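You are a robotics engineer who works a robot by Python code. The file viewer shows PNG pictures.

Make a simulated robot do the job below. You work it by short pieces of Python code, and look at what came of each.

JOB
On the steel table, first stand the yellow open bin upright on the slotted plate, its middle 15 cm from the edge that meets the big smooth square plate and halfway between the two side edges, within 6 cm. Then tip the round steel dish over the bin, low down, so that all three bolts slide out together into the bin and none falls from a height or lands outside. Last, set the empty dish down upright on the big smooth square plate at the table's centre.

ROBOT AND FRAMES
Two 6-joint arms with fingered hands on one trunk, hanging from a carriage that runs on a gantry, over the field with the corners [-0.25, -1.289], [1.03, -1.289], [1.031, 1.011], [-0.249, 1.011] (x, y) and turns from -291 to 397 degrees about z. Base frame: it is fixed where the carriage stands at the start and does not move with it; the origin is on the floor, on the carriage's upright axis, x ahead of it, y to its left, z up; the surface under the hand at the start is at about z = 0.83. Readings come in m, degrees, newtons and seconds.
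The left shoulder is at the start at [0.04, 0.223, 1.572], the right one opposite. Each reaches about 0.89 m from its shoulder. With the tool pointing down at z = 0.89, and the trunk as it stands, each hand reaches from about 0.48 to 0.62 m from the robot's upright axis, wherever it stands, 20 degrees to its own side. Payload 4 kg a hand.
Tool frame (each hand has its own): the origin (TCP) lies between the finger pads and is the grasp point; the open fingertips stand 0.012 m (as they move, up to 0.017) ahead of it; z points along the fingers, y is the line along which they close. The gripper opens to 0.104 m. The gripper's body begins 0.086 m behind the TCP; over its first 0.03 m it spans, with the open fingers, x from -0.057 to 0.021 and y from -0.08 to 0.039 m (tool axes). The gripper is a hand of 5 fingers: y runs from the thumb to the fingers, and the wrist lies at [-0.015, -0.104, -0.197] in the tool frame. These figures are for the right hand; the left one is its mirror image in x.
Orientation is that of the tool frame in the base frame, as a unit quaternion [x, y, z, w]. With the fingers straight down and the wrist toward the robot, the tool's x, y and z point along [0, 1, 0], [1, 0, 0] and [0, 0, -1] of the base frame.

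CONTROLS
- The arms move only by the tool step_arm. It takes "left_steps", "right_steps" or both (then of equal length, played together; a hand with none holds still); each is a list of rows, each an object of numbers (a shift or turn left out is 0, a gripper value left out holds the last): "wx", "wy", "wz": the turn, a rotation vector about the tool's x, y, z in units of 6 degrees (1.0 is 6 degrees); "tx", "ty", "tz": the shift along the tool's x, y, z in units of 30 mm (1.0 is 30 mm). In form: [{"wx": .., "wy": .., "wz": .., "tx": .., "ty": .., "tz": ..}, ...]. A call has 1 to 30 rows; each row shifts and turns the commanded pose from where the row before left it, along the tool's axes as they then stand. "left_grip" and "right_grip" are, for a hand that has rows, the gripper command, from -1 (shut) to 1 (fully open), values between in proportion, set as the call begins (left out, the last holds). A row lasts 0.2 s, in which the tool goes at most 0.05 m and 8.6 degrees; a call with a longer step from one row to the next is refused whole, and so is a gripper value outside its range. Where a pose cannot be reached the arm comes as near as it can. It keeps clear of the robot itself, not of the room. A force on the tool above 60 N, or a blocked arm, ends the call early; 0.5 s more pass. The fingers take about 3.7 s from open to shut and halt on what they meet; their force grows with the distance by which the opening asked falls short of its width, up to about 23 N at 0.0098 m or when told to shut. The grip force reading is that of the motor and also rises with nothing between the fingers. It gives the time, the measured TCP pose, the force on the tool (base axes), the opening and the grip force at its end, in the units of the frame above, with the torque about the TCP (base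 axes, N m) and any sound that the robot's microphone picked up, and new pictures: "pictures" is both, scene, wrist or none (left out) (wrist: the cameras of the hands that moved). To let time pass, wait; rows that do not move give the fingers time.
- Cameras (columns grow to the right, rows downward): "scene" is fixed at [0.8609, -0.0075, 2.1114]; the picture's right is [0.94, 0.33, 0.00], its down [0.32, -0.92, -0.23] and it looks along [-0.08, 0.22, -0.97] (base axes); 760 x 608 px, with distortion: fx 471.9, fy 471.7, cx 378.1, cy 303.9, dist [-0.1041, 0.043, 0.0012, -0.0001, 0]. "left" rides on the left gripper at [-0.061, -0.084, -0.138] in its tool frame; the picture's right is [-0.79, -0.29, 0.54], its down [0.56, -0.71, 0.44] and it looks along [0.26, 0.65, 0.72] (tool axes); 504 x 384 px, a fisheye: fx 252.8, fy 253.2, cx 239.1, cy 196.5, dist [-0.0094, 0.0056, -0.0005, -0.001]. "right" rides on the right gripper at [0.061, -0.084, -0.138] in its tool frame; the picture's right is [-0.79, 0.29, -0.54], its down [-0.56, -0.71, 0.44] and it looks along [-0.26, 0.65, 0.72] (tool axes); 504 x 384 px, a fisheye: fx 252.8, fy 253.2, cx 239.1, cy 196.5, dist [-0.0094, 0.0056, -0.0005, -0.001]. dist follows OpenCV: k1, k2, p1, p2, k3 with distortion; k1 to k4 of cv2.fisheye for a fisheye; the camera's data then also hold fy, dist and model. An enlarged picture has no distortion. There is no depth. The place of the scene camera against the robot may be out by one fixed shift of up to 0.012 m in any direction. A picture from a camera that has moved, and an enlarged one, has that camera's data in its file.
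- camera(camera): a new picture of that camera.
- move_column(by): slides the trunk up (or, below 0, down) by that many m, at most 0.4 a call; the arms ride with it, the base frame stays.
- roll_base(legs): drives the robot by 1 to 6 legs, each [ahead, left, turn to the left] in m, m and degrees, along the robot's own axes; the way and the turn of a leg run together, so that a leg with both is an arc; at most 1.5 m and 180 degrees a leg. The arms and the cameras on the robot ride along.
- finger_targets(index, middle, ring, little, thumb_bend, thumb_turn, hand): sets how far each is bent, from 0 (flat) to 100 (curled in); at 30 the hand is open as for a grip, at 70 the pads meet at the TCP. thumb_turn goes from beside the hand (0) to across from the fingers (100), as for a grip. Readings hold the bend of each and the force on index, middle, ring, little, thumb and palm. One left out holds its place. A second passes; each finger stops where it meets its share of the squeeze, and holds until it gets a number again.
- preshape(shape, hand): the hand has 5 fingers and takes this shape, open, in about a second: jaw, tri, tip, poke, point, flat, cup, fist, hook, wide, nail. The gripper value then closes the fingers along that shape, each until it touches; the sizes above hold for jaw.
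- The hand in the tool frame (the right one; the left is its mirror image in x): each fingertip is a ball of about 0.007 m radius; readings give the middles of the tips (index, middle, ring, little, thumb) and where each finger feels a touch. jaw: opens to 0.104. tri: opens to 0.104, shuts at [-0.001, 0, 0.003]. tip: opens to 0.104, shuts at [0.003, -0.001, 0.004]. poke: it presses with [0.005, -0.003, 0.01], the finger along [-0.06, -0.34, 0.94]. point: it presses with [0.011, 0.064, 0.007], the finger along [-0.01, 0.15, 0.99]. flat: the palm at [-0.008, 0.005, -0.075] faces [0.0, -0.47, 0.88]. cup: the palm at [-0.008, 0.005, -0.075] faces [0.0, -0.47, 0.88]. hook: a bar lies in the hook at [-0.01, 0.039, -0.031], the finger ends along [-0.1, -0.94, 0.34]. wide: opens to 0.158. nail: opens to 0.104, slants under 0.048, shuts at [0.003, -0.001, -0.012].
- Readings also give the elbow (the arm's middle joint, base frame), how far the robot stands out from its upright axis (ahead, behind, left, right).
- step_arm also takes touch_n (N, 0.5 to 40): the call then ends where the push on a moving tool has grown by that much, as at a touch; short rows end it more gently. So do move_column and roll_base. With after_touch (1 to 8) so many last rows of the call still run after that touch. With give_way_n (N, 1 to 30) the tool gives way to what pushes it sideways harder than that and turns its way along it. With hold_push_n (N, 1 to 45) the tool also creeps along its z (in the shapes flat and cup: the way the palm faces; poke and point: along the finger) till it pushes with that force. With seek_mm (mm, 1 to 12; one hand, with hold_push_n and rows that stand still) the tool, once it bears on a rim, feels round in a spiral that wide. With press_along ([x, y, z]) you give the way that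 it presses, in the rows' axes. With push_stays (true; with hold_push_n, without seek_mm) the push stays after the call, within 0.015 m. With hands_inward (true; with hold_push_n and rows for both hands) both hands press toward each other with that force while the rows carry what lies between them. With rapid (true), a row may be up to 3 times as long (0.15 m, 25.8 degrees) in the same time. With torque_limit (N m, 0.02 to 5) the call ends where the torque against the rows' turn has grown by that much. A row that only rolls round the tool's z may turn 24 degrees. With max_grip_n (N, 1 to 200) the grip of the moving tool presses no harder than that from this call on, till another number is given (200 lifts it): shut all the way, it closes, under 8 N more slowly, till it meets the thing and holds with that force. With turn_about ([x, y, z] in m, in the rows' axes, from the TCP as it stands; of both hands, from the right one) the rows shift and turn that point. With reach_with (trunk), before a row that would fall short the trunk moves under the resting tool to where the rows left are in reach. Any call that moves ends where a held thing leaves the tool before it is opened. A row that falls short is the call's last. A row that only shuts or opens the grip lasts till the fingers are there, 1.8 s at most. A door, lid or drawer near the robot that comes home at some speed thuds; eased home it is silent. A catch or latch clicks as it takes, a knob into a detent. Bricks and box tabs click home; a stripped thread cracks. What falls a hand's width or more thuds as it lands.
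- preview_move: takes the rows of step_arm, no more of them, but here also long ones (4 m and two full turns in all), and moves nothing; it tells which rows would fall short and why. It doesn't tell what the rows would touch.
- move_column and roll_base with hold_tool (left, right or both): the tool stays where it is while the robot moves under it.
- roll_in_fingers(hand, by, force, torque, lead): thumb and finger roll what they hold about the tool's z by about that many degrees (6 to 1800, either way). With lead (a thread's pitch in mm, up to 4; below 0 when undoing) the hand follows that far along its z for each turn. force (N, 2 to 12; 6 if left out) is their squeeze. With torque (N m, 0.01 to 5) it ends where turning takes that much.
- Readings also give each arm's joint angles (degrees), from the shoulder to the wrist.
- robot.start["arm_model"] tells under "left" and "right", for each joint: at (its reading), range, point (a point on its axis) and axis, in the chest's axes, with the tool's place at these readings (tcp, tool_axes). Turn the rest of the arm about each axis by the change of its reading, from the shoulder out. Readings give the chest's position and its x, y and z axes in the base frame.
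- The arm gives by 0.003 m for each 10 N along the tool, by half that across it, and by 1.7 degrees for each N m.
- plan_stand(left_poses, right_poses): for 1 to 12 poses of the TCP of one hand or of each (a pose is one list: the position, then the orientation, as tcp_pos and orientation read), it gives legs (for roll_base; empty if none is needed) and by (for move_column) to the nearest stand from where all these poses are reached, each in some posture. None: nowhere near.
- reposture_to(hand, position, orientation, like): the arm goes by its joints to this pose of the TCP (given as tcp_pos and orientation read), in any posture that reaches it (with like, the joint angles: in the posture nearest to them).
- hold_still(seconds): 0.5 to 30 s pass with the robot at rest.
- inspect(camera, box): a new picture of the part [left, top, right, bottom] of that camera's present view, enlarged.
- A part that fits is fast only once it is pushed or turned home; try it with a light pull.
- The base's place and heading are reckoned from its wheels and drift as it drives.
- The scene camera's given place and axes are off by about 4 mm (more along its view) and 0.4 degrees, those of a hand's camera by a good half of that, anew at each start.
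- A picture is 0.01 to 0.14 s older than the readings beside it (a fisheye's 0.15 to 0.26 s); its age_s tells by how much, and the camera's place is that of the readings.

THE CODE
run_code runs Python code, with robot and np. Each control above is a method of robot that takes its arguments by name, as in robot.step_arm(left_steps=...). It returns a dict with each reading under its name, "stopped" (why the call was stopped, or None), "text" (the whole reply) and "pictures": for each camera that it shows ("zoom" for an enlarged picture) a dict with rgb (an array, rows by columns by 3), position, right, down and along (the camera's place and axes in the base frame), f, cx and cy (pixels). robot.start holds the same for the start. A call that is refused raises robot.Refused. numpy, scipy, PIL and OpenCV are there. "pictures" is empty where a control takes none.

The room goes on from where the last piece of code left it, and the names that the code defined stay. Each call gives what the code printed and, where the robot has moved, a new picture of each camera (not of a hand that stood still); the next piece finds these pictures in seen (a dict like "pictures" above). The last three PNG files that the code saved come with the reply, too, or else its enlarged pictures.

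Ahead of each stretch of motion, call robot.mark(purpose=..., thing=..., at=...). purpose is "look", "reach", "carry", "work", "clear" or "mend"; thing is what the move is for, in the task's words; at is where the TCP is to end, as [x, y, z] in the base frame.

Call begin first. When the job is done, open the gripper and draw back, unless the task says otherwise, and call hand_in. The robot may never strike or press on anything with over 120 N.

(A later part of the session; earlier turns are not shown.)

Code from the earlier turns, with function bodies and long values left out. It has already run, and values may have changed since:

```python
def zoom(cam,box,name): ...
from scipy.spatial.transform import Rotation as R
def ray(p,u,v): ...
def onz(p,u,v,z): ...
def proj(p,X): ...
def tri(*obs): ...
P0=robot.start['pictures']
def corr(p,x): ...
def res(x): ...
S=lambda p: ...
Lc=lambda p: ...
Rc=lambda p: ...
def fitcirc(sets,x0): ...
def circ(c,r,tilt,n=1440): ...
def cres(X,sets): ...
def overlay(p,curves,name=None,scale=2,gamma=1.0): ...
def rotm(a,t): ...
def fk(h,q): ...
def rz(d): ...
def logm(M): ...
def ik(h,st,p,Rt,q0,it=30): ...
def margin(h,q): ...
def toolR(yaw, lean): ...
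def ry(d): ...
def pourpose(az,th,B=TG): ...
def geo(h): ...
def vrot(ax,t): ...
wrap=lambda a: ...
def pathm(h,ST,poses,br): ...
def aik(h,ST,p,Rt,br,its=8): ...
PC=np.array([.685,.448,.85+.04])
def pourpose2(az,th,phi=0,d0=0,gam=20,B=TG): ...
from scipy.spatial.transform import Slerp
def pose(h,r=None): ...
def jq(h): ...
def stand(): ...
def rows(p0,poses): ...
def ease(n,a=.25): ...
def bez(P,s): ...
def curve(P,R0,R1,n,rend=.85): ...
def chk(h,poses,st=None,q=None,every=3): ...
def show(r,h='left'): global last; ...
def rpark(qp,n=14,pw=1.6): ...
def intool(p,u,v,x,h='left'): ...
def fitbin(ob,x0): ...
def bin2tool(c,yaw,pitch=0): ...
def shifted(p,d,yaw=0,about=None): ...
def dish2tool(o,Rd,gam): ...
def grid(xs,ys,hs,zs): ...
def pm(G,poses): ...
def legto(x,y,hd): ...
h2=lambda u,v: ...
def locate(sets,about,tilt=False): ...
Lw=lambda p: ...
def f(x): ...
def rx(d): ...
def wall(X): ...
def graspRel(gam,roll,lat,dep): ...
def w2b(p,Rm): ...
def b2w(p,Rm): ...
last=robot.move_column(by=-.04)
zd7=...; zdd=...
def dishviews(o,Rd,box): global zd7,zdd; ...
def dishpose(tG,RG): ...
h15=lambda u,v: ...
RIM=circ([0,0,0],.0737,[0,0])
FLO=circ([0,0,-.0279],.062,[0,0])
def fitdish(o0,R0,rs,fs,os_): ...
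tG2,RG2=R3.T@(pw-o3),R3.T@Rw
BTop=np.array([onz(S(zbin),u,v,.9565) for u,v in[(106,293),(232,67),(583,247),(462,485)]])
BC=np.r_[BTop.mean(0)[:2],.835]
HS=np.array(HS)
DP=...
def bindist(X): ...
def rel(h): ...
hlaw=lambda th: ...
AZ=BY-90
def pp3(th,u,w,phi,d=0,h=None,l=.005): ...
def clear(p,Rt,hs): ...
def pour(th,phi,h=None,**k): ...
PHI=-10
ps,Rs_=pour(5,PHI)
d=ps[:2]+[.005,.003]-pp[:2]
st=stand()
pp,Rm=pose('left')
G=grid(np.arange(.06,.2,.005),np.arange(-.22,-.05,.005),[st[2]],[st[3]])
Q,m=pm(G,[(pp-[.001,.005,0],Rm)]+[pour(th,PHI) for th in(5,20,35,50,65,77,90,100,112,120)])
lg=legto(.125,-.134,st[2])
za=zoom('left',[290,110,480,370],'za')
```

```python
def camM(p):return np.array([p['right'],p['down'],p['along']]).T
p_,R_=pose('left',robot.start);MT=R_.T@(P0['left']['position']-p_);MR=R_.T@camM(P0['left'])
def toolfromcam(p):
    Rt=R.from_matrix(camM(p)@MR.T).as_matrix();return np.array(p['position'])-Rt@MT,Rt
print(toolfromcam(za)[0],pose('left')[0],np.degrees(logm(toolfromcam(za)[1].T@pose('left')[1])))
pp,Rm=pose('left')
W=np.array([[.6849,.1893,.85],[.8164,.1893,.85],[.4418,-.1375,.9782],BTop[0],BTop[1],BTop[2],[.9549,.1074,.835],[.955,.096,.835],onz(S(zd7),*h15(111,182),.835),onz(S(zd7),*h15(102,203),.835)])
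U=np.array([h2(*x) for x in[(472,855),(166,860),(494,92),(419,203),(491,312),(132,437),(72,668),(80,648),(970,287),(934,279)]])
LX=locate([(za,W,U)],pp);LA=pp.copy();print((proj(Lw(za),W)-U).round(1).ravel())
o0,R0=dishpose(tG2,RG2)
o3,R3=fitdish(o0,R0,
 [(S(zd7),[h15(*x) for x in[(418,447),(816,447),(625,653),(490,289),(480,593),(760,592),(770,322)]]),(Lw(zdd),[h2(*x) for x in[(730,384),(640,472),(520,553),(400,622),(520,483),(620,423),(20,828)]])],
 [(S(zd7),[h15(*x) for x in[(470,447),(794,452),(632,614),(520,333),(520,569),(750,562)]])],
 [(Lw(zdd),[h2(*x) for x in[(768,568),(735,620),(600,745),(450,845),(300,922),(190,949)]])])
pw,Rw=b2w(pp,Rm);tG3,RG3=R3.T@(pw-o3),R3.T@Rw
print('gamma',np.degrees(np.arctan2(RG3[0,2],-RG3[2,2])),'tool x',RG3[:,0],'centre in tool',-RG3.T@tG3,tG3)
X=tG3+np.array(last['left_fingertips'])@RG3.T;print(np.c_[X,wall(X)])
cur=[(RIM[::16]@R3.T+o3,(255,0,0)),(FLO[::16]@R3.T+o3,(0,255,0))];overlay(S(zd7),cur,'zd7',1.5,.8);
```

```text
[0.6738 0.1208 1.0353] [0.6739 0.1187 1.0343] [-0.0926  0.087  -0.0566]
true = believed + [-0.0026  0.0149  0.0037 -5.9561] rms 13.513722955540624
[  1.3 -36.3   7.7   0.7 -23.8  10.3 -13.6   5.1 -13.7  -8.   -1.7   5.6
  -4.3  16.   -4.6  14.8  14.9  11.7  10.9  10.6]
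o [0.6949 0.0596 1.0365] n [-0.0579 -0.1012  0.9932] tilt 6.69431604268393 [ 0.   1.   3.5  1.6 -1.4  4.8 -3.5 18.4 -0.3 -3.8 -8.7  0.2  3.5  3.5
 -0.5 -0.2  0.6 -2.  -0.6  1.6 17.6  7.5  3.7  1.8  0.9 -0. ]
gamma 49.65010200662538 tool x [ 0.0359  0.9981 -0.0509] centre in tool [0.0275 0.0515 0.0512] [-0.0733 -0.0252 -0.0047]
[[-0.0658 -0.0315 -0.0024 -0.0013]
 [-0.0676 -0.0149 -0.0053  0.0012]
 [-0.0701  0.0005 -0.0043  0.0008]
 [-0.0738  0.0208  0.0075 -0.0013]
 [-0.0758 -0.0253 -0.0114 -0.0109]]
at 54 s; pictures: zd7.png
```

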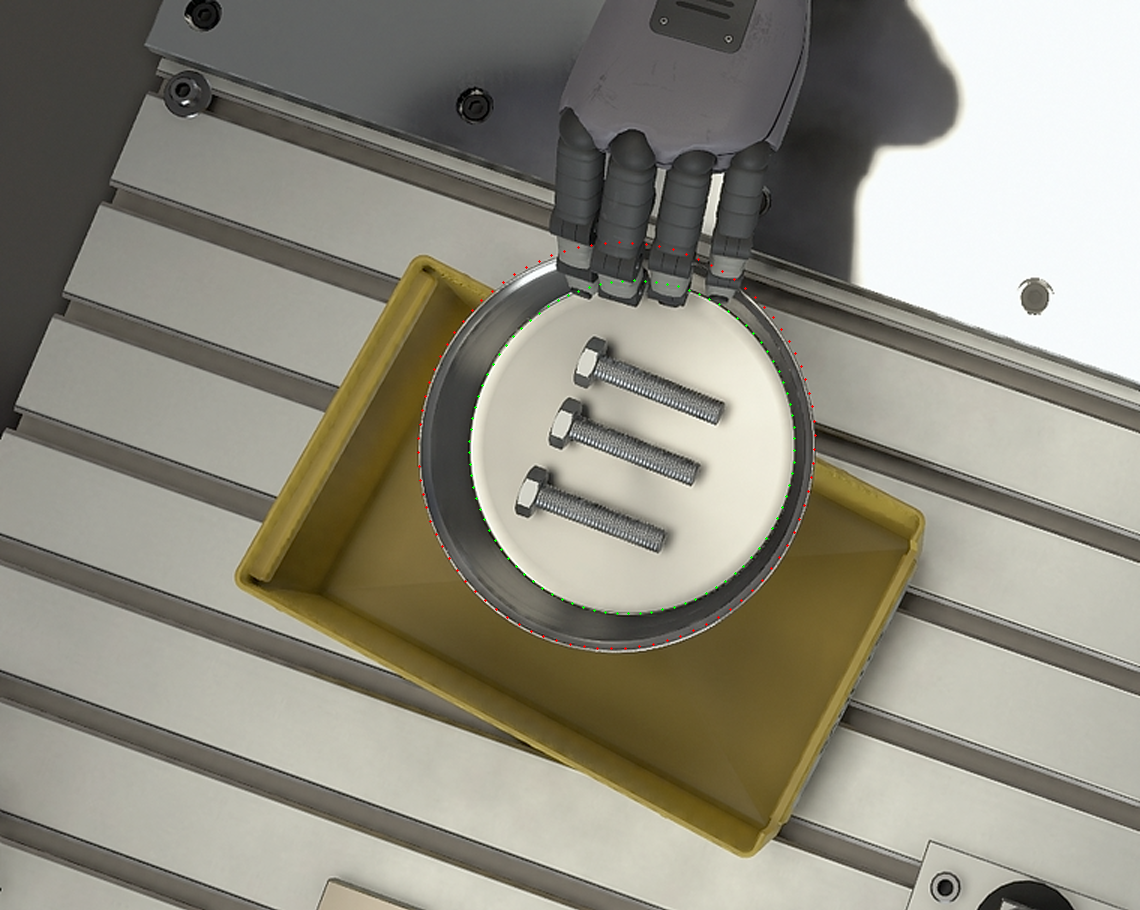

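```python
for w,u in zip(W,U):print(w,onz(za,*u,w[2])-w)
```

```text
[0.6849 0.1893 0.85  ] [0.0027 0.001  0.    ]
[0.8164 0.1893 0.85  ] [0.0014 0.0008 0.    ]
[ 0.4418 -0.1375  0.9782] [0.007  0.0127 0.    ]
[ 0.5609 -0.034   0.9565] [ 0.0015 -0.0049  0.    ]
[0.5806 0.1097 0.9565] [ 0.0026 -0.0007  0.    ]
[0.8079 0.0779 0.9565] [ 0.0037 -0.0047  0.    ]
[0.9549 0.1074 0.835 ] [0.0027 0.0005 0.    ]
[0.955 0.096 0.835] [0.0022 0.0009 0.    ]
[0.4105 0.1074 0.835 ] [ 0.0018 -0.052   0.    ]
[0.4105 0.0973 0.835 ] [ 0.0025 -0.051   0.    ]
at 54 s; pictures: none, as the robot has not moved
```

```python
W[8]=onz(S(zd7),*h15(65,296),.835);W[9]=onz(S(zd7),*h15(55,316),.835)
idx=[0,1,3,4,6,7,8,9]
pp,Rm=toolfromcam(za)
LX=locate([(za,W[idx],U[idx])],pp);LA=pp.copy();print((proj(Lw(za),W)-U).round(1).ravel())
o0,R0=dishpose(tG2,RG2)
o3,R3=fitdish(o0,R0,
 [(S(zd7),[h15(*x) for x in[(418,447),(816,447),(625,653),(490,289),(480,593),(760,592),(770,322)]]),(Lw(zdd),[h2(*x) for x in[(730,384),(640,472),(520,553),(400,622),(520,483),(620,423),(20,828)]])],
 [(S(zd7),[h15(*x) for x in[(470,447),(794,452),(632,614),(520,333),(520,569),(750,562)]])],
 [(Lw(zdd),[h2(*x) for x in[(768,568),(735,620),(600,745),(450,845),(300,922),(190,949)]])])
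pw,Rw=b2w(pp,Rm);tG3,RG3=R3.T@(pw-o3),R3.T@Rw
print('gamma',np.degrees(np.arctan2(RG3[0,2],-RG3[2,2])),'tool x',RG3[:,0],'centre in tool',-RG3.T@tG3,tG3)
X=tG3+np.array(last['left_fingertips'])@RG3.T;print(np.c_[X,wall(X)])
cur=[(RIM[::16]@R3.T+o3,(255,0,0)),(FLO[::16]@R3.T+o3,(0,255,0)),(pw+HS[:,:3]@Rw.T,(0,255,255))];overlay(S(zd7),cur,'zd7',1.5,.8);
```

```text
true = believed + [-0.0022 -0.0015 -0.0008  0.1899] rms 0.7592737236767721
[ 0.1  0.4 -1.5 -0.3 -0.1 -2.   1.1  0.7  1.6  0.5 -1.1  2.6 -0.1 -0.4
 -0.2 -0.7 -0.9  0.2  0.1 -0.8]
o [0.6951 0.0582 1.0359] n [-0.0619 -0.1249  0.9902] tilt 8.012362020826796 [ 0.3  1.6  1.   3.2 -2.9  3.1 -1.3  0.1  1.3  1.1 -1.6 -0.8  2.2 -0.1
  0.1 -0.3 -0.9 -0.9 -1.   0.3  1.6 -2.3 -0.4  0.5  1.  -1.6]
gamma 50.5745657628072 tool x [ 0.0386  0.997  -0.0673] centre in tool [0.0203 0.046  0.0419] [-0.0624 -0.0184 -0.0076]
[[-0.0549 -0.0248 -0.005   0.0098]
 [-0.0567 -0.0081 -0.0082  0.0115]
 [-0.0591  0.0072 -0.0075  0.0096]
 [-0.0629  0.0277  0.0038  0.0048]
 [-0.0648 -0.0187 -0.0142 -0.0001]]
at 54 s; pictures: zd7.png
```

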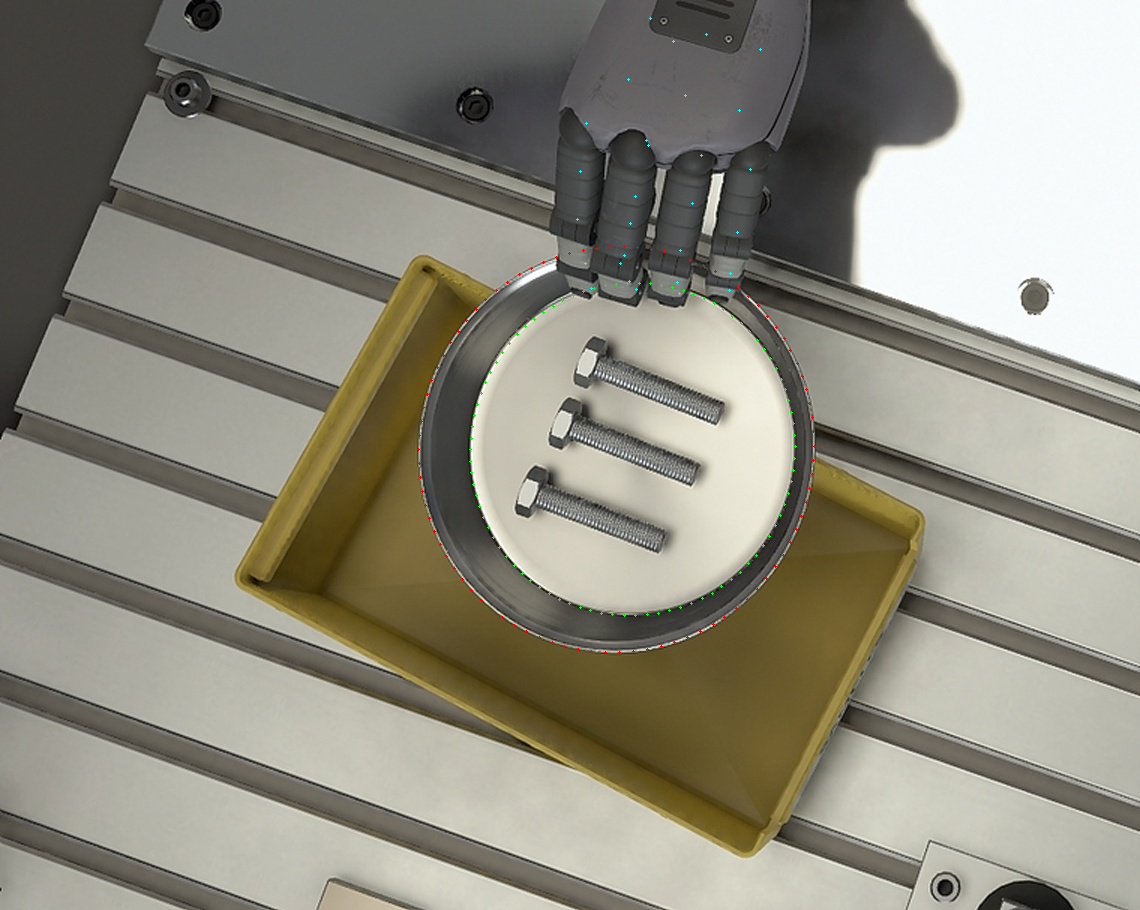

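```python
tG2,RG2=tG3,RG3;HP=np.array([-.064,-.019,-.012]);HA=np.array([-.285,.9585,0])
hlaw=lambda th:np.interp(th,[0,30,60,77,95,112,125],[0,0,-4,-13,-23,-31,-34])
def pourb(th,**k):return w2b(*pour(th,PHI,**k))
def blend(start,poses,first,frac=.5):
    dp=start[0]-first[0];dr=R.from_matrix(start[1]@first[1].T).as_rotvec();out=[]
    for i,(p,Rm) in enumerate(poses):
        s=min(1,(i+1)/(len(poses)*frac));w=1-(3*s*s-2*s**3);out.append((p+dp*w,R.from_rotvec(dr*w).as_matrix()@Rm))
    return out
L1=blend((pp,Rm),[pourb(8+(60-8)*e) for e in ease(15)],pourb(8),.7)
L2=[pourb(th) for th in np.arange(64,121,4)]
chk('left',L1+L2,every=2)
print([np.round(clear(*pour(th,PHI),hlaw(th)+np.array([-6,0,6])),3).tolist() for th in(10,20,30,40,50,60,70,80,90,100,110,120)])
pv=robot.preview_move(left_steps=rows((pp,Rm),L1+L2))['text'];print(pv)
if pv.startswith('every row'):
    robot.mark(purpose='work',thing='round steel dish',at=pourb(112)[0].tolist())
    show(robot.step_arm(left_steps=rows((pp,Rm),L1),pictures='both'));cmd=L1[-1]
    dishviews(*dishpose(*rel(hlaw(60))),[245,315,385,440])
    za=zoom('left',[170,90,440,370],'za')
    def edge(a,b,n=25):return np.array([a+(b-a)*s for s in np.linspace(0,1,n)])
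    BE=np.vstack([edge(BTop[0],BTop[1]),edge(BTop[1],BTop[2]),edge(BTop[3],BTop[0])])
    overlay(Lw(za),[(BE,(255,0,0))],'za',2)
```

```text
0 [0.674 0.12  1.035] [   1.   52.   38.  140.  -93. -119.] 0.0 22
2 [0.673 0.117 1.036] [  -6.   55.   50.  142.  -84. -116.] 0.0 22
4 [0.673 0.11  1.036] [ -15.   60.   66.  140.  -69. -111.] 0.0 24
6 [0.671 0.099 1.037] [ -21.   64.   80.  133.  -56. -101.] 0.0 31
8 [0.67  0.087 1.035] [-24.  66.  92. 116. -47. -84.] 0.0001 42
10 [0.669 0.076 1.032] [-23.  62. 101.  90. -49. -63.] 0.0002 43
12 [0.668 0.067 1.027] [-19.  54. 105.  70. -59. -52.] 0.0 39
14 [0.668 0.064 1.025] [-17.  51. 106.  64. -63. -51.] 0.0001 38
16 [0.667 0.053 1.02 ] [ -9.  37. 106.  42. -81. -48.] 0.0 34
18 [0.665 0.041 1.017] [ -3.  23. 103.  20. -93. -51.] 0.0 22
20 [0.664 0.03  1.017] [  3.  12.  95.  -2. -98. -56.] 0.0 17
22 [0.662 0.02  1.017] [  7.   4.  86. -21. -97. -56.] 0.0 18
24 [0.661 0.01  1.018] [ 11.  -1.  74. -36. -96. -52.] 0.0 19
26 [0.659 0.    1.019] [ 15.  -3.  61. -48. -95. -46.] 0.0 20
28 [ 0.657 -0.015  1.022] [ 21.  -5.  46. -57. -97. -37.] 0.0 18
29 [ 0.656 -0.024  1.025] [ 24.  -6.  37. -60. -98. -33.] 0.0 17
[[0.065, 0.034], [0.066, 0.029], [0.066, 0.025], [0.066, 0.02], [0.065, 0.02], [0.063, 0.021], [0.066, 0.024], [0.061, 0.029], [0.044, 0.03], [0.032, 0.027], [0.023, 0.026], [0.022, 0.03]]
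every row is in reach
left fingertips at the last pose, as now bent (base frame): [[0.652, -0.02, 1.016], [0.666, -0.022, 1.024], [0.682, -0.025, 1.029], [0.702, -0.038, 1.026], [0.654, -0.025, 1.03]]
stopped: None
clock: 57.7
left_tcp_pos: [0.6678, 0.0609, 1.0244]
left_orientation: [0.994, 0.004, 0.035, -0.107]
left_force: [0.1, -0.3, -3.4]
left_ft_torque: [0.08, 0.1, 0.02]
left_opening: 0.0001
left_gripper_force: 23.0
left_shape: jaw
left_bend: [70.0, 71.0, 71.0, 69.0, 69.0, 100.0]
left_finger forces: [15.0, 5.2, 6.3, 0.5, 23.8, 0.0]
left_fingertips: [[-0.0062, 0.0065, 0.0046], [0.0105, 0.0034, 0.0041], [0.0257, 0.0028, 0.0006], [0.0452, 0.0097, -0.011], [0.0001, -0.0067, 0.0024]]
left_touch: [[-0.0071, 0.0033, 0.0008], [0.008, -0.0008, 0.0017], [0.0273, 0.0003, -0.0007], [0.0453, 0.0062, -0.0092], [0.0016, -0.002, 0.0037]]
left_joint angles: [-16.9, 50.7, 0.0, 105.6, 64.5, -63.5, -50.8]
left_elbow: [0.3963, 0.2758, 1.3129]
left joints allow a turn about the tool's z of: [60.0, -190.0]
trunk travel left (down, up): [-0.704, 0.096]
robot x, y, heading: [0.1254, -0.1305, -32.6]
stands out: [0.57, 0.094, 0.564, 0.358]
chest position: [0.1241, -0.1318, 1.5306]
chest axes: [[0.8415, -0.5402, -0.0001], [0.5402, 0.8415, -0.0003], [0.0002, 0.0002, 1.0]]
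at 58 s; pictures: scene, left, zdd.png, zd7.png, za.png
```

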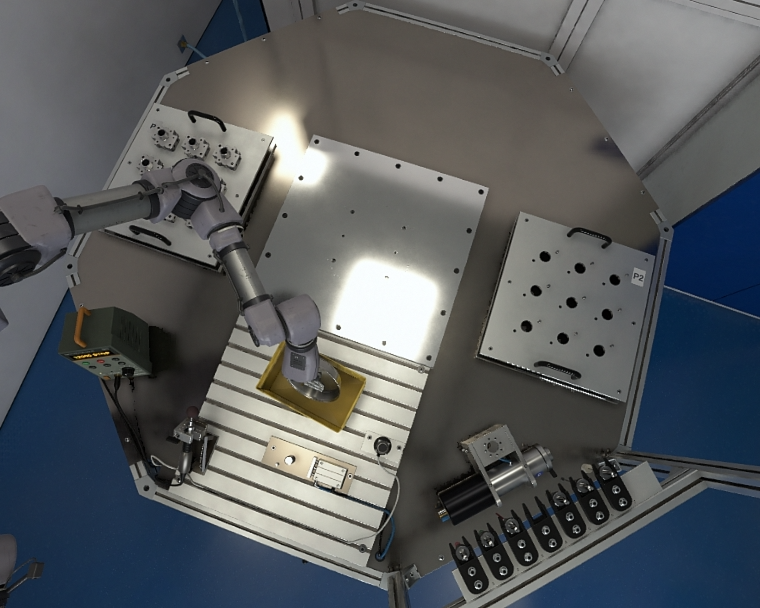

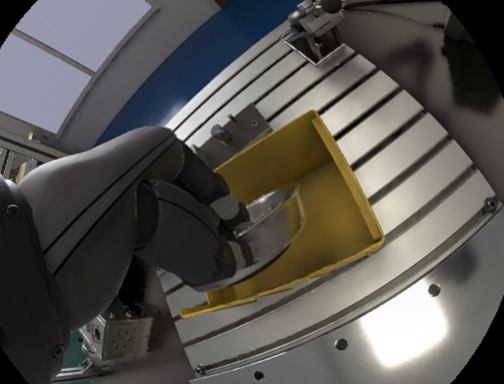

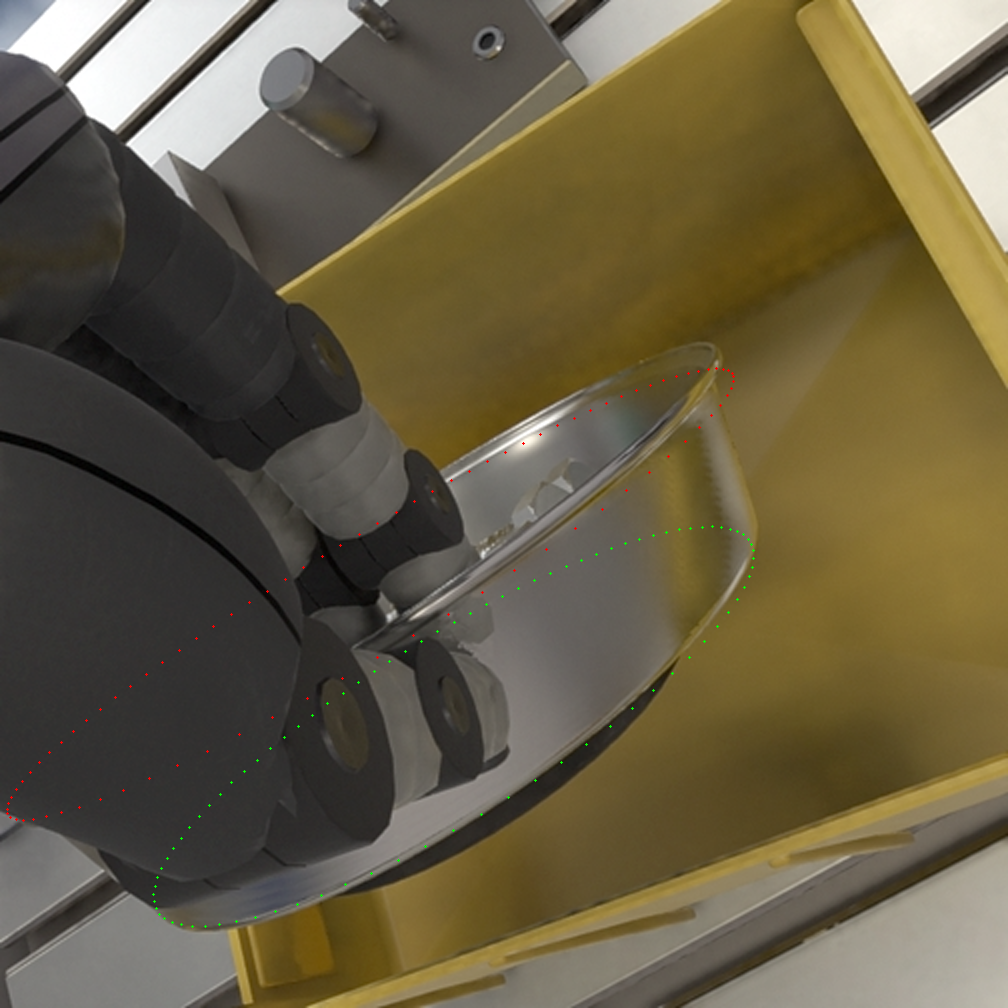

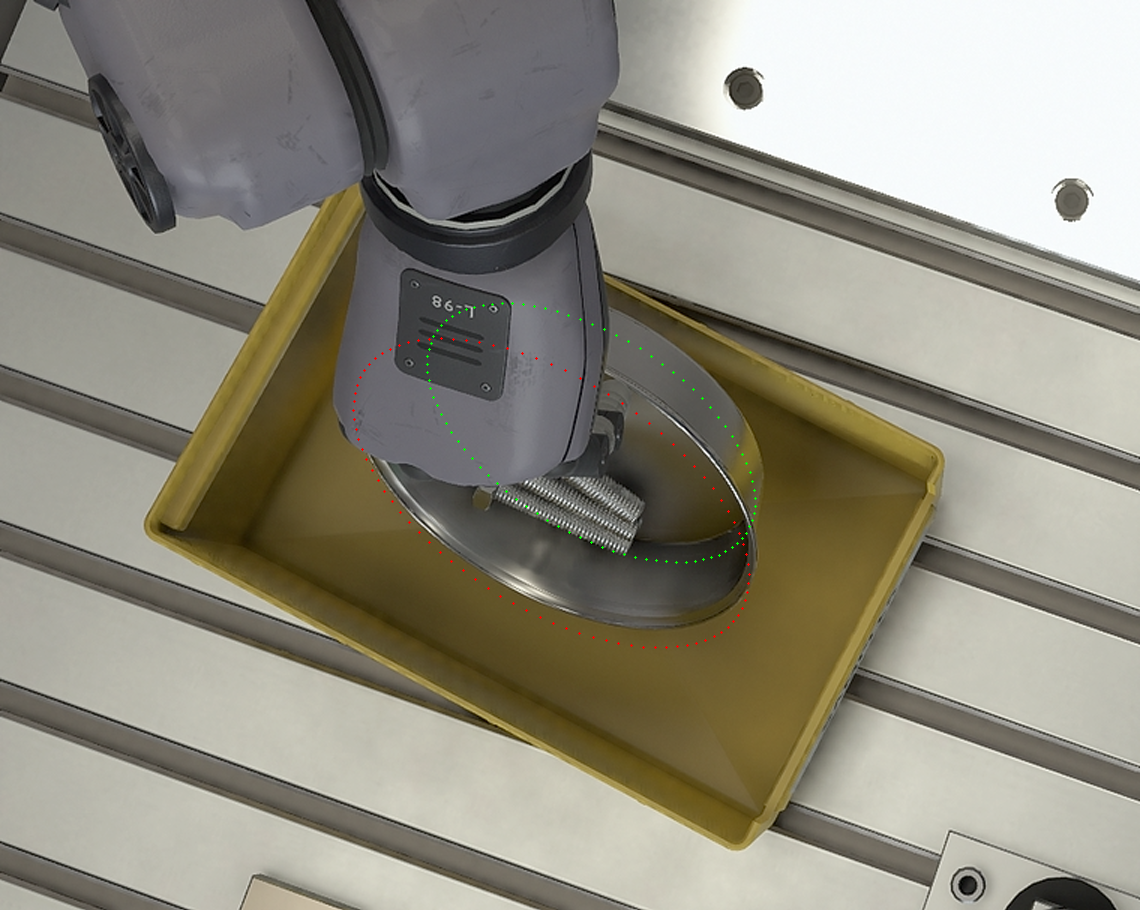

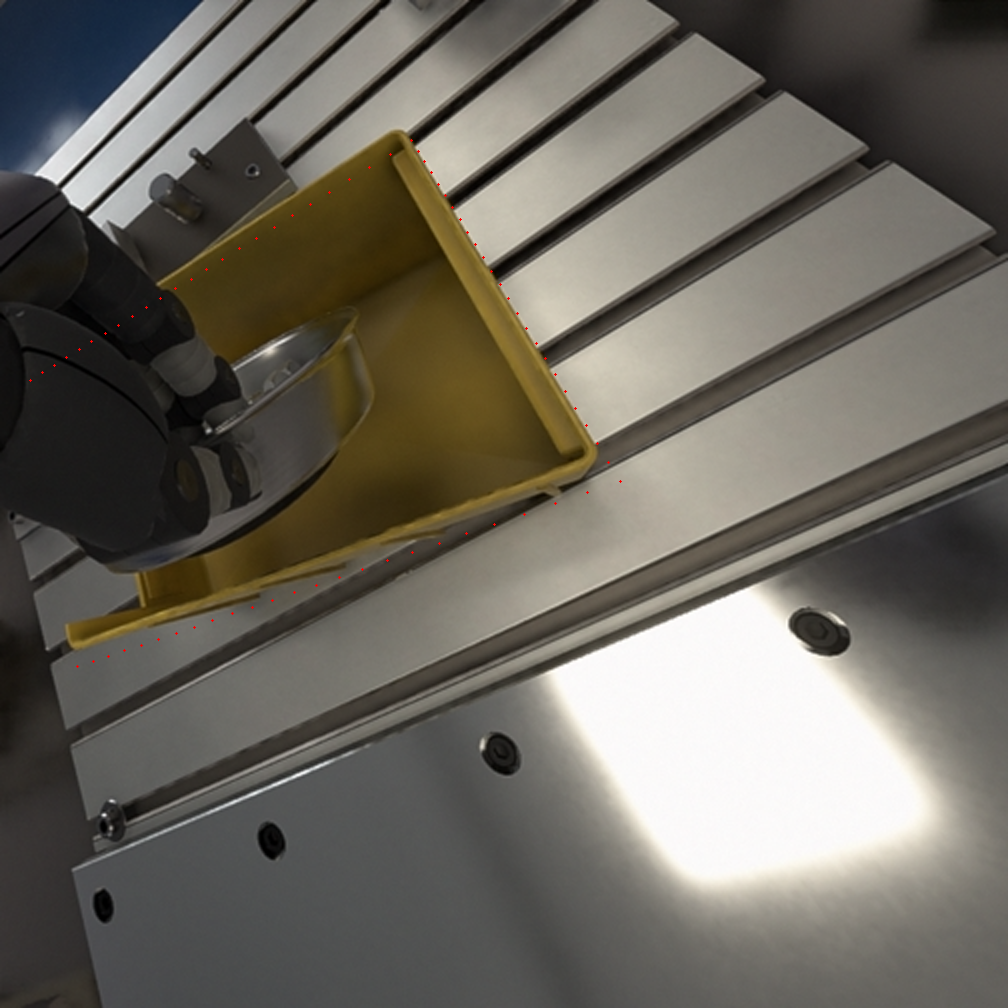

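```python
print([onz(S(zd7),*h15(u,v),.9565) for u,v in[(142,530),(946,452),(742,853)]])
W=np.array([[.554,.1897,.85],[.6849,.1893,.85],[.8164,.1893,.85],[.9431,.1897,.85],BTop[0],BTop[1],BTop[2],[.9549,.1074,.835],[.4105,.0973,.835]])
U=np.array([h2(*x) for x in[(820,631),(500,752),(271,840),(103,906),(401,126),(601,461),(70,651),(71,744),(997,233)]])
pp,Rm=toolfromcam(za);print(pp,pose('left')[0],cmd[0],np.degrees(logm(cmd[1].T@Rm)))
LXa=LX.copy()
LX=locate([(za,W,U)],pp);LA=pp.copy();print((proj(Lw(za),W)-U).round(1).ravel())
o0,R0=dishpose(*rel(-6))
o3,R3=fitdish(o0,R0,
 [(S(zd7),[h15(*x) for x in[(757,555),(650,630),(550,609),(450,552),(380,475),(720,612),(640,394),(710,458)]]),(Lw(zdd),[h2(*x) for x in[(723,358),(700,341),(600,385),(480,445),(650,462),(520,558),(400,630)]])],
 [(S(zd7),[h15(*x) for x in[(680,541),(730,530)]])],
 [(Lw(zdd),[h2(*x) for x in[(758,540),(720,610),(600,720),(450,822),(300,903),(200,933)]]),(S(zd7),[h15(762,475),h15(730,398),h15(660,336)])])
pw,Rw=b2w(pp,Rm);tG3,RG3=R3.T@(pw-o3),R3.T@Rw
print('gamma',np.degrees(np.arctan2(RG3[0,2],-RG3[2,2])),'tool x',RG3[:,0],'centre in tool',-RG3.T@tG3,tG3,rel(-7)[0])
X=tG3+np.array(last['left_fingertips'])@RG3.T;print(np.c_[X,wall(X)])
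Xr=RIM@R3.T+o3;print('lip',rz(-AZ)@(Xr[Xr[:,2].argmin()]-BC),'clear',bindist(DP@R3.T+o3).min(),'az',np.degrees(np.arctan2(R3[1,2],R3[0,2])))
```

```text
[array([ 0.5606, -0.034 ,  0.9565]), array([0.8074, 0.0779, 0.9565]), array([ 0.787 , -0.0671,  0.9565])]
[0.668  0.0606 1.0272] [0.6678 0.0609 1.0244] [0.668  0.0638 1.0251] [-0.1651 -0.2639  0.1246]
true = believed + [-0.0016  0.0054 -0.002   0.1369] rms 0.883903739775896
[-0.1  0.4 -0.1 -0.  -1.  -0.2 -1.1 -0.7  0.4  0.8  2.  -0.9  0.9  0.
 -1.4  1.3 -1.1 -0.2]
o [0.688  0.0248 0.9766] n [-0.0874 -0.8496  0.5201] tilt 58.66069257671636 [ 1.3 -0.5  0.5  0.8 -0.6 -2.4 -1.7 -1.6 -0.2  1.3 -1.1  1.2  8.5  6.3
  1.8 -3.  -0.7 -0.2 -0.4 -2.7 -4.  -1.5  2.5  0.7  0.7 -0.5]
gamma 45.886504383938046 tool x [ 0.0302  0.9981 -0.0533] centre in tool [0.0179 0.051  0.0399] [-0.0647 -0.0164 -0.0079] [-0.0619 -0.0183 -0.0078]
[[-0.057  -0.0228 -0.0061  0.0084]
 [-0.059  -0.0061 -0.0088  0.0093]
 [-0.0615  0.0093 -0.0076  0.0071]
 [-0.0644  0.0295  0.0043  0.003 ]
 [-0.0676 -0.0166 -0.0143 -0.0022]]
lip [0.0346 0.0047 0.0787] clear 0.02480922934058104 az -95.87630149776987
at 58 s; pictures: none, as the robot has not moved
```

```python
LXb=LX.copy();LX=LXa.copy()
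L2=blend(cmd,[pourb(60+50*e) for e in ease(16,.2)],pourb(60))
show(robot.step_arm(left_steps=rows(cmd,L2),pictures='both'));cmd=L2[-1]
LX=LXb.copy()
dishviews(*dishpose(*rel(hlaw(110))),[245,315,385,440])
za=zoom('left',[170,90,400,330],'za');overlay(Lw(za),[(BE,(255,0,0))],'za',2);
```

```text
stopped: None
clock: 61.4
left_tcp_pos: [0.6597, -0.0042, 1.0189]
left_orientation: [0.726, 0.09, 0.1, -0.675]
left_force: [0.0, 0.5, -3.5]
left_ft_torque: [-0.03, 0.1, -0.02]
left_opening: 0.0001
left_gripper_force: 23.2
left_shape: jaw
left_bend: [71.0, 71.0, 71.0, 71.0, 70.0, 100.0]
left_finger forces: [12.6, 4.6, 5.4, 0.4, 19.8, 0.0]
left_fingertips: [[-0.0056, 0.004, 0.0028], [0.0105, 0.0018, 0.0023], [0.0258, 0.002, -0.0007], [0.0453, 0.007, -0.0126], [0.0, -0.0089, 0.0034]]
left_touch: [[-0.0061, -0.0001, 0.0039], [0.0095, -0.0032, 0.0045], [0.0271, -0.002, 0.0004], [0.0473, 0.0028, -0.0121], [0.0014, -0.0044, 0.0017]]
left_joint angles: [16.3, -4.1, 0.0, 57.0, -50.4, -95.2, -43.2]
left_elbow: [0.372, -0.0565, 1.2118]
left joints allow a turn about the tool's z of: [50.0, -100.0]
trunk travel left (down, up): [-0.704, 0.096]
robot x, y, heading: [0.1254, -0.1305, -32.6]
stands out: [0.57, 0.094, 0.421, 0.357]
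chest position: [0.1241, -0.1317, 1.5306]
chest axes: [[0.8415, -0.5402, -0.0002], [0.5402, 0.8415, -0.0001], [0.0002, 0.0, 1.0]]
at 61 s; pictures: scene, left, zdd.png, zd7.png, za.png
```

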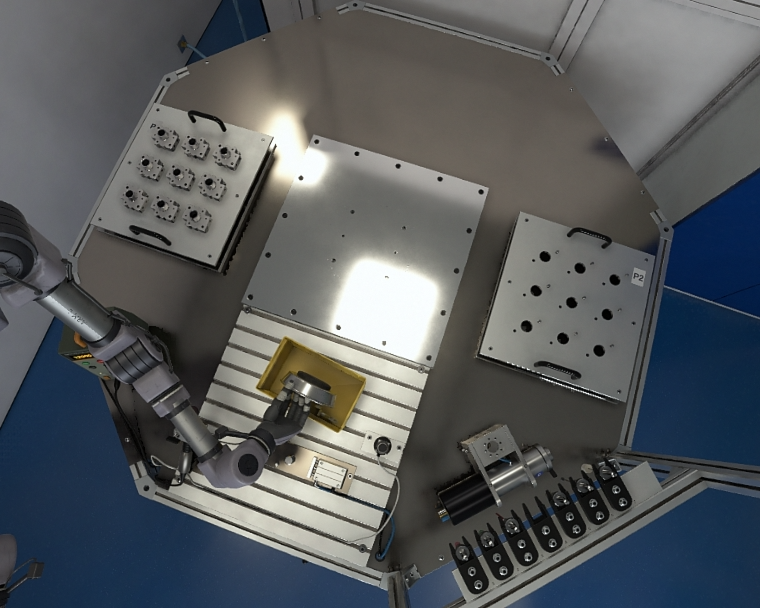

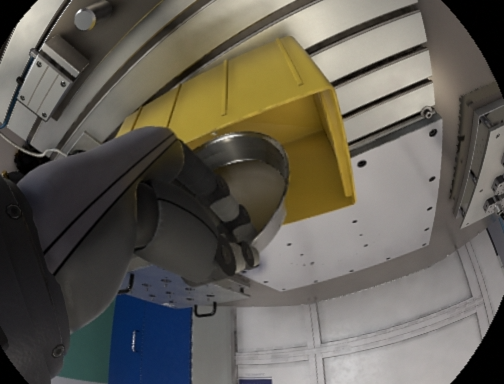

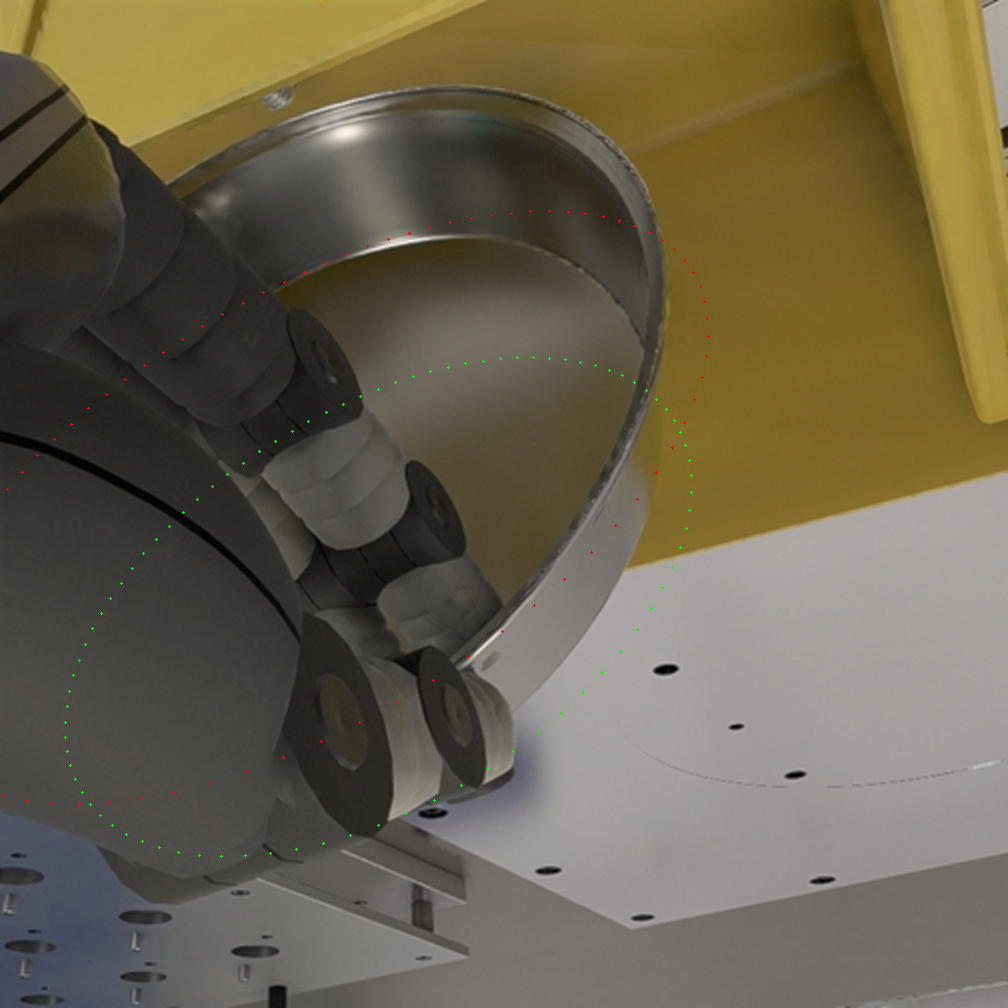

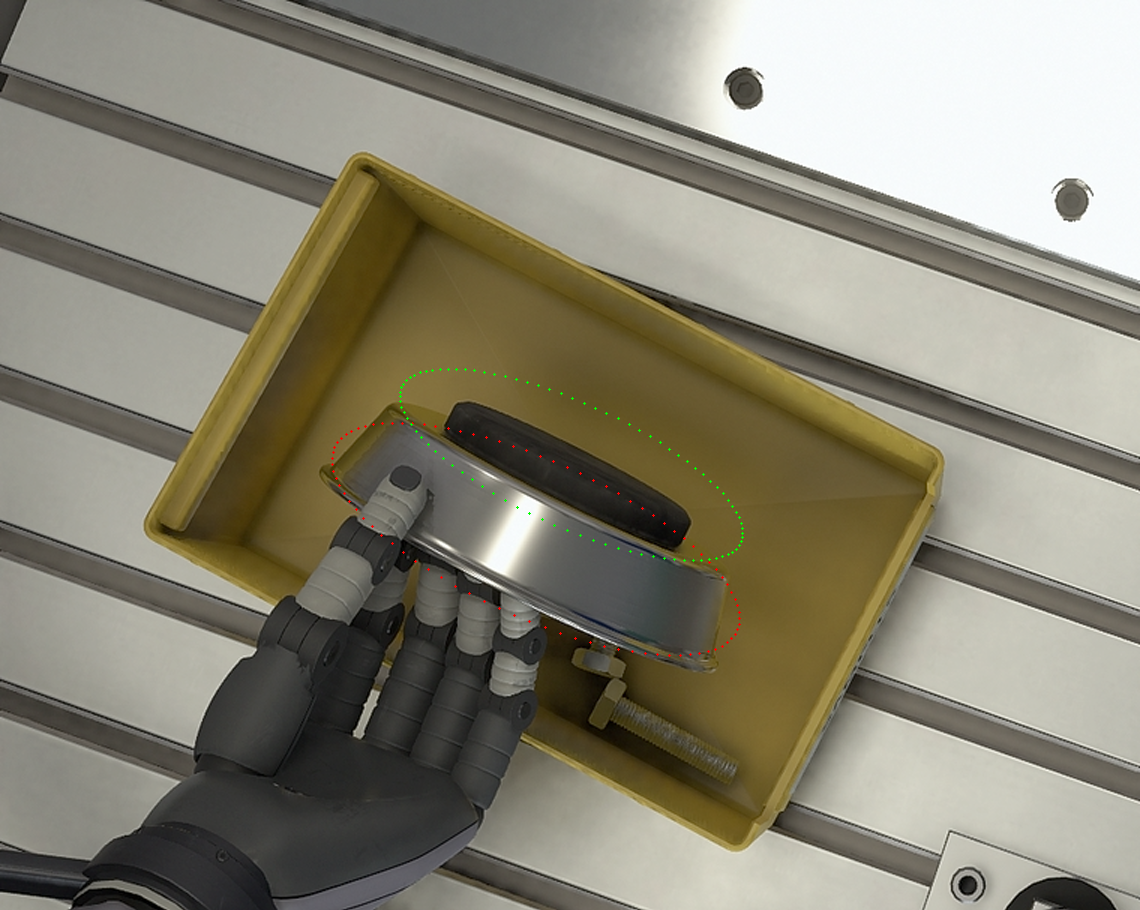

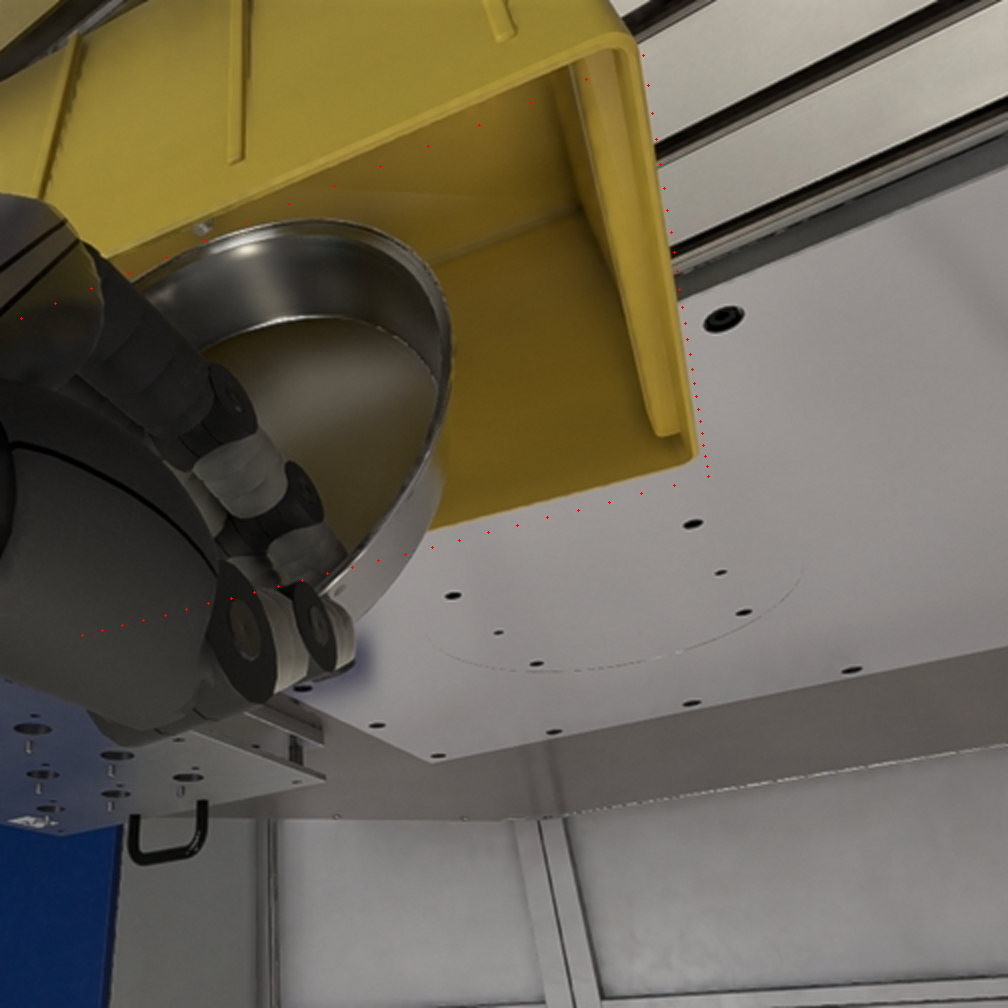

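```python
st=stand()
def level(o,yaw,h,th=0):
    t,Rt=rel(h);Rd=rz(yaw)@ry(th);return np.array(o)+Rd@t,Rd@Rt
for yw in(-86,-75,-65):
    pS,RS=level(PC,yw,-5)
    for relxy in[(.535,.13),(.5,.13),(.47,.13),(.44,.13),(.47,.08),(.44,.17)]:
        s_=(pS[0]-relxy[0],pS[1]-relxy[1],st[2],st[3]);q,m=aik('left',s_,pS,RS,1,20);q2,m2=aik('left',s_,pS+[0,0,.2],RS,1,20);print(yw,relxy,q.round(),m.round(),q2.round())
```

```text
-86 (0.535, 0.13) [[  21.   36.   11.  121.  -98. -130.]] [-99.] [[ -12.   54.   74.  148.  -68. -104.]]
-86 (0.5, 0.13) [[  18.   34.   11.  122.  -97. -132.]] [-99.] [[ -20.   57.   81.  154.  -63. -109.]]
-86 (0.47, 0.13) [[  16.   32.   11.  122.  -97. -135.]] [-99.] [[ -27.   59.   86.  159.  -60. -114.]]
-86 (0.44, 0.13) [[  14.   31.   11.  123.  -96. -137.]] [-99.] [[ -33.   61.   90.  164.  -57. -119.]]
-86 (0.47, 0.08) [[  19.   28.   11.  120.  -92. -135.]] [-99.] [[ -23.   54.   92.  150.  -54. -106.]]
-86 (0.44, 0.17) [[  12.   34.   11.  125. -100. -137.]] [-99.] [[ -36.   64.   85.  170.  -64. -123.]]
-75 (0.535, 0.13) [[  17.   34.   11.  130.  -90. -131.]] [-99.] [[ -21.   57.   81.  161.  -54. -111.]]
-75 (0.5, 0.13) [[  15.   32.   11.  131.  -90. -134.]] [-99.] [[ -29.   60.   86.  168.  -51. -118.]]
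-75 (0.47, 0.13) [[  13.   31.   11.  132.  -90. -136.]] [-99.] [[ -34.   61.   90.  174.  -49. -124.]]
-75 (0.44, 0.13) [[  10.   29.   11.  133.  -90. -139.]] [-99.] [[ -40.   62.   93.  179.  -48. -131.]]
-75 (0.47, 0.08) [[  15.   27.   11.  130.  -85. -137.]] [-99.] [[ -30.   56.   96.  163.  -42. -116.]]
-75 (0.44, 0.17) [[   8.   33.   11.  135.  -94. -138.]] [-99.] [[ -43.   66.   88. -175.  -56. -134.]]
-65 (0.535, 0.13) [[  15.   32.   11.  139.  -83. -133.]] [-99.] [[ -28.   59.   86.  175.  -43. -122.]]
-65 (0.5, 0.13) [[  12.   31.   11.  140.  -84. -136.]] [-99.] [[ -35.   61.   90. -177.  -42. -130.]]
-65 (0.47, 0.13) [[   1.   30.   27.  145.  -77. -134.]] [12.] [[ -40.   61.   93. -171.  -42. -137.]]
-65 (0.44, 0.13) [[  -8.   30.   39.  149.  -72. -134.]] [15.] [[ -45.   62.   96. -167.  -43. -143.]]
-65 (0.47, 0.08) [[  -3.   27.   41.  144.  -67. -131.]] [20.] [[ -35.   56.   99.  178.  -33. -129.]]
-65 (0.44, 0.17) [[  -2.   31.   24.  148.  -82. -137.]] [9.] [[ -49.   65.   90. -162.  -50. -146.]]
at 61 s; pictures: none, as the robot has not moved
```

```python
G=grid(np.arange(.1,.4,.01),np.arange(.3,.65,.01),[st[2]],[st[3]])
for yw in(-80,-88,-96):
    pS,RS=level(PC,yw,-4)
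    Q,m=pm(G,[(pS+[0,0,dz],RS) for dz in(-.005,.1,.2)])
    for thr in(22,30):
        d=np.hypot(pS[0]-G[:,0]-.535,pS[1]-G[:,1]-.13)+(m<thr)*9;i=d.argmin();print(yw,thr,G[i],(pS[:2]-G[i,:2]).round(3),Q[0,i].round(),Q[2,i].round())
```

```text
-80 22 [  0.23     0.49   -32.6984   1.5306] [0.426 0.016] [   1.   22.   41.  128.  -73. -129.] [ -28.   46.  107.  142.  -38. -103.]
-80 30 [  0.24     0.51   -32.6984   1.5306] [ 0.416 -0.004] [  -1.   20.   46.  127.  -70. -127.] [-28.  42. 110. 133. -36. -97.]
-88 22 [  0.26     0.49   -32.6984   1.5306] [0.405 0.019] [   3.   22.   38.  122.  -80. -129.] [ -27.   46.  106.  138.  -46. -100.]
-88 30 [  0.28     0.51   -32.6984   1.5306] [ 0.385 -0.001] [  -1.   20.   47.  121.  -75. -126.] [-28.  42. 110. 131. -44. -96.]
-96 22 [  0.3      0.47   -32.6984   1.5306] [0.373 0.042] [   3.   22.   37.  117.  -86. -129.] [ -29.   49.  105.  140.  -54. -103.]
-96 30 [  0.31     0.51   -32.6984   1.5306] [0.363 0.002] [   0.   19.   45.  115.  -81. -126.] [-27.  41. 110. 128. -52. -94.]
at 61 s; pictures: none, as the robot has not moved
```

```python
pS,RS=level(PC,-88,-6)
pe=np.array([st[0]+.465,st[1]+.06,1.10])
n=23;sl=Slerp([0,1],R.from_matrix([cmd[1],RS]));er=ease(n,.25)
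ep=np.r_[ease(15,.2),np.ones(n-15)]
Pb=[cmd[0],cmd[0]+[0,.008,.075],cmd[0]+[-.005,.005,.115],pe+[0,0,.01]]
L3=[(bez(Pb,np.interp(i+1,[0,1,2,4,7,11,16,20,23],[0,.02,.07,.22,.42,.62,.85,.97,1])),sl(min(1,er[i])).as_matrix()) for i in range(n)]
ok=True
for i,(p,Rt) in enumerate(L3):
    pw,Rw=b2w(p,Rt);hs=[]
    for h in np.arange(-50,1,2):
        th=np.degrees(np.arccos((Rw@rel(h)[1].T)[2,2]))
        if th<=97 and (th>=45 or h>-25):hs.append(h)
    c=clear(pw+[0,0,-.004],Rw,hs);ok&=min(c)>.012
    if i<14:print(i,p.round(3),hs[0],hs[-1],np.round(c,3))
chk('left',L3)
pv=robot.preview_move(left_steps=rows(cmd,L3))['text'];print(pv,ok)
if ok and pv.startswith('every row'):
    robot.mark(purpose='carry',thing='empty dish',at=pS.tolist())
    show(robot.step_arm(left_steps=rows(cmd,L3),pictures='both'));cmd=L3[-1]
    dishviews(*dishpose(*rel(-6)),[215,320,385,490])
    za=zoom('left',[170,200,440,384],'za')
```

```text
0 [ 0.659 -0.002  1.024] -50 -44 [0.025 0.022]
1 [ 0.659 -0.001  1.035] -50 -42 [0.036 0.021]
2 [ 0.659 -0.     1.05 ] -50 -38 [0.053 0.017]
3 [0.658 0.    1.064] -50 -34 [0.07 0.01]
4 [ 0.657 -0.     1.075] -50 -28 [ 0.085 -0.002]
5 [ 0.655 -0.001  1.085] -50 -18 [0.1   0.001]
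6 [ 0.652 -0.003  1.093] -50 -10 [0.115 0.008]
7 [ 0.65  -0.005  1.099] -50 -2 [0.125 0.013]
8 [ 0.647 -0.008  1.104] -50 0 [0.129 0.017]
9 [ 0.644 -0.011  1.108] -42 0 [0.132 0.019]
10 [ 0.64  -0.015  1.112] -34 0 [0.135 0.023]
11 [ 0.636 -0.019  1.114] -24 0 [0.138 0.03 ]
12 [ 0.632 -0.024  1.116] -24 0 [0.14  0.038]
13 [ 0.627 -0.03   1.117] -24 0 [0.142 0.055]
0 [ 0.659 -0.002  1.024] [ 16.  -4.  59. -50. -96. -45.] 0.0001 19
3 [0.658 0.    1.064] [  12.   -3.   79.  -42. -102.  -54.] 0.0 13
6 [ 0.652 -0.003  1.093] [   9.    4.  101.  -18. -110.  -58.] 0.0 5
9 [ 0.644 -0.011  1.108] [   1.   21.  119.   22. -109.  -41.] 0.0001 6
12 [ 0.632 -0.024  1.116] [-15.  51. 126.  58. -71. -25.] 0.0001 18
15 [ 0.615 -0.043  1.117] [-31.  73. 122.  95. -29. -45.] 0.0 22
18 [ 0.6   -0.059  1.114] [-27.  66. 107. 143. -38. -93.] 0.0001 21
21 [ 0.591 -0.07   1.111] [ -24.   58.  100.  149.  -49. -101.] 0.0 15
22 [ 0.589 -0.072  1.11 ] [ -24.   57.   99.  149.  -49. -101.] 0.0 15
every row is in reach
left fingertips at the last pose, as now bent (base frame): [[0.583, -0.078, 1.111], [0.599, -0.076, 1.108], [0.615, -0.073, 1.109], [0.636, -0.068, 1.119], [0.588, -0.069, 1.101]] False
at 61 s; pictures: scene
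```

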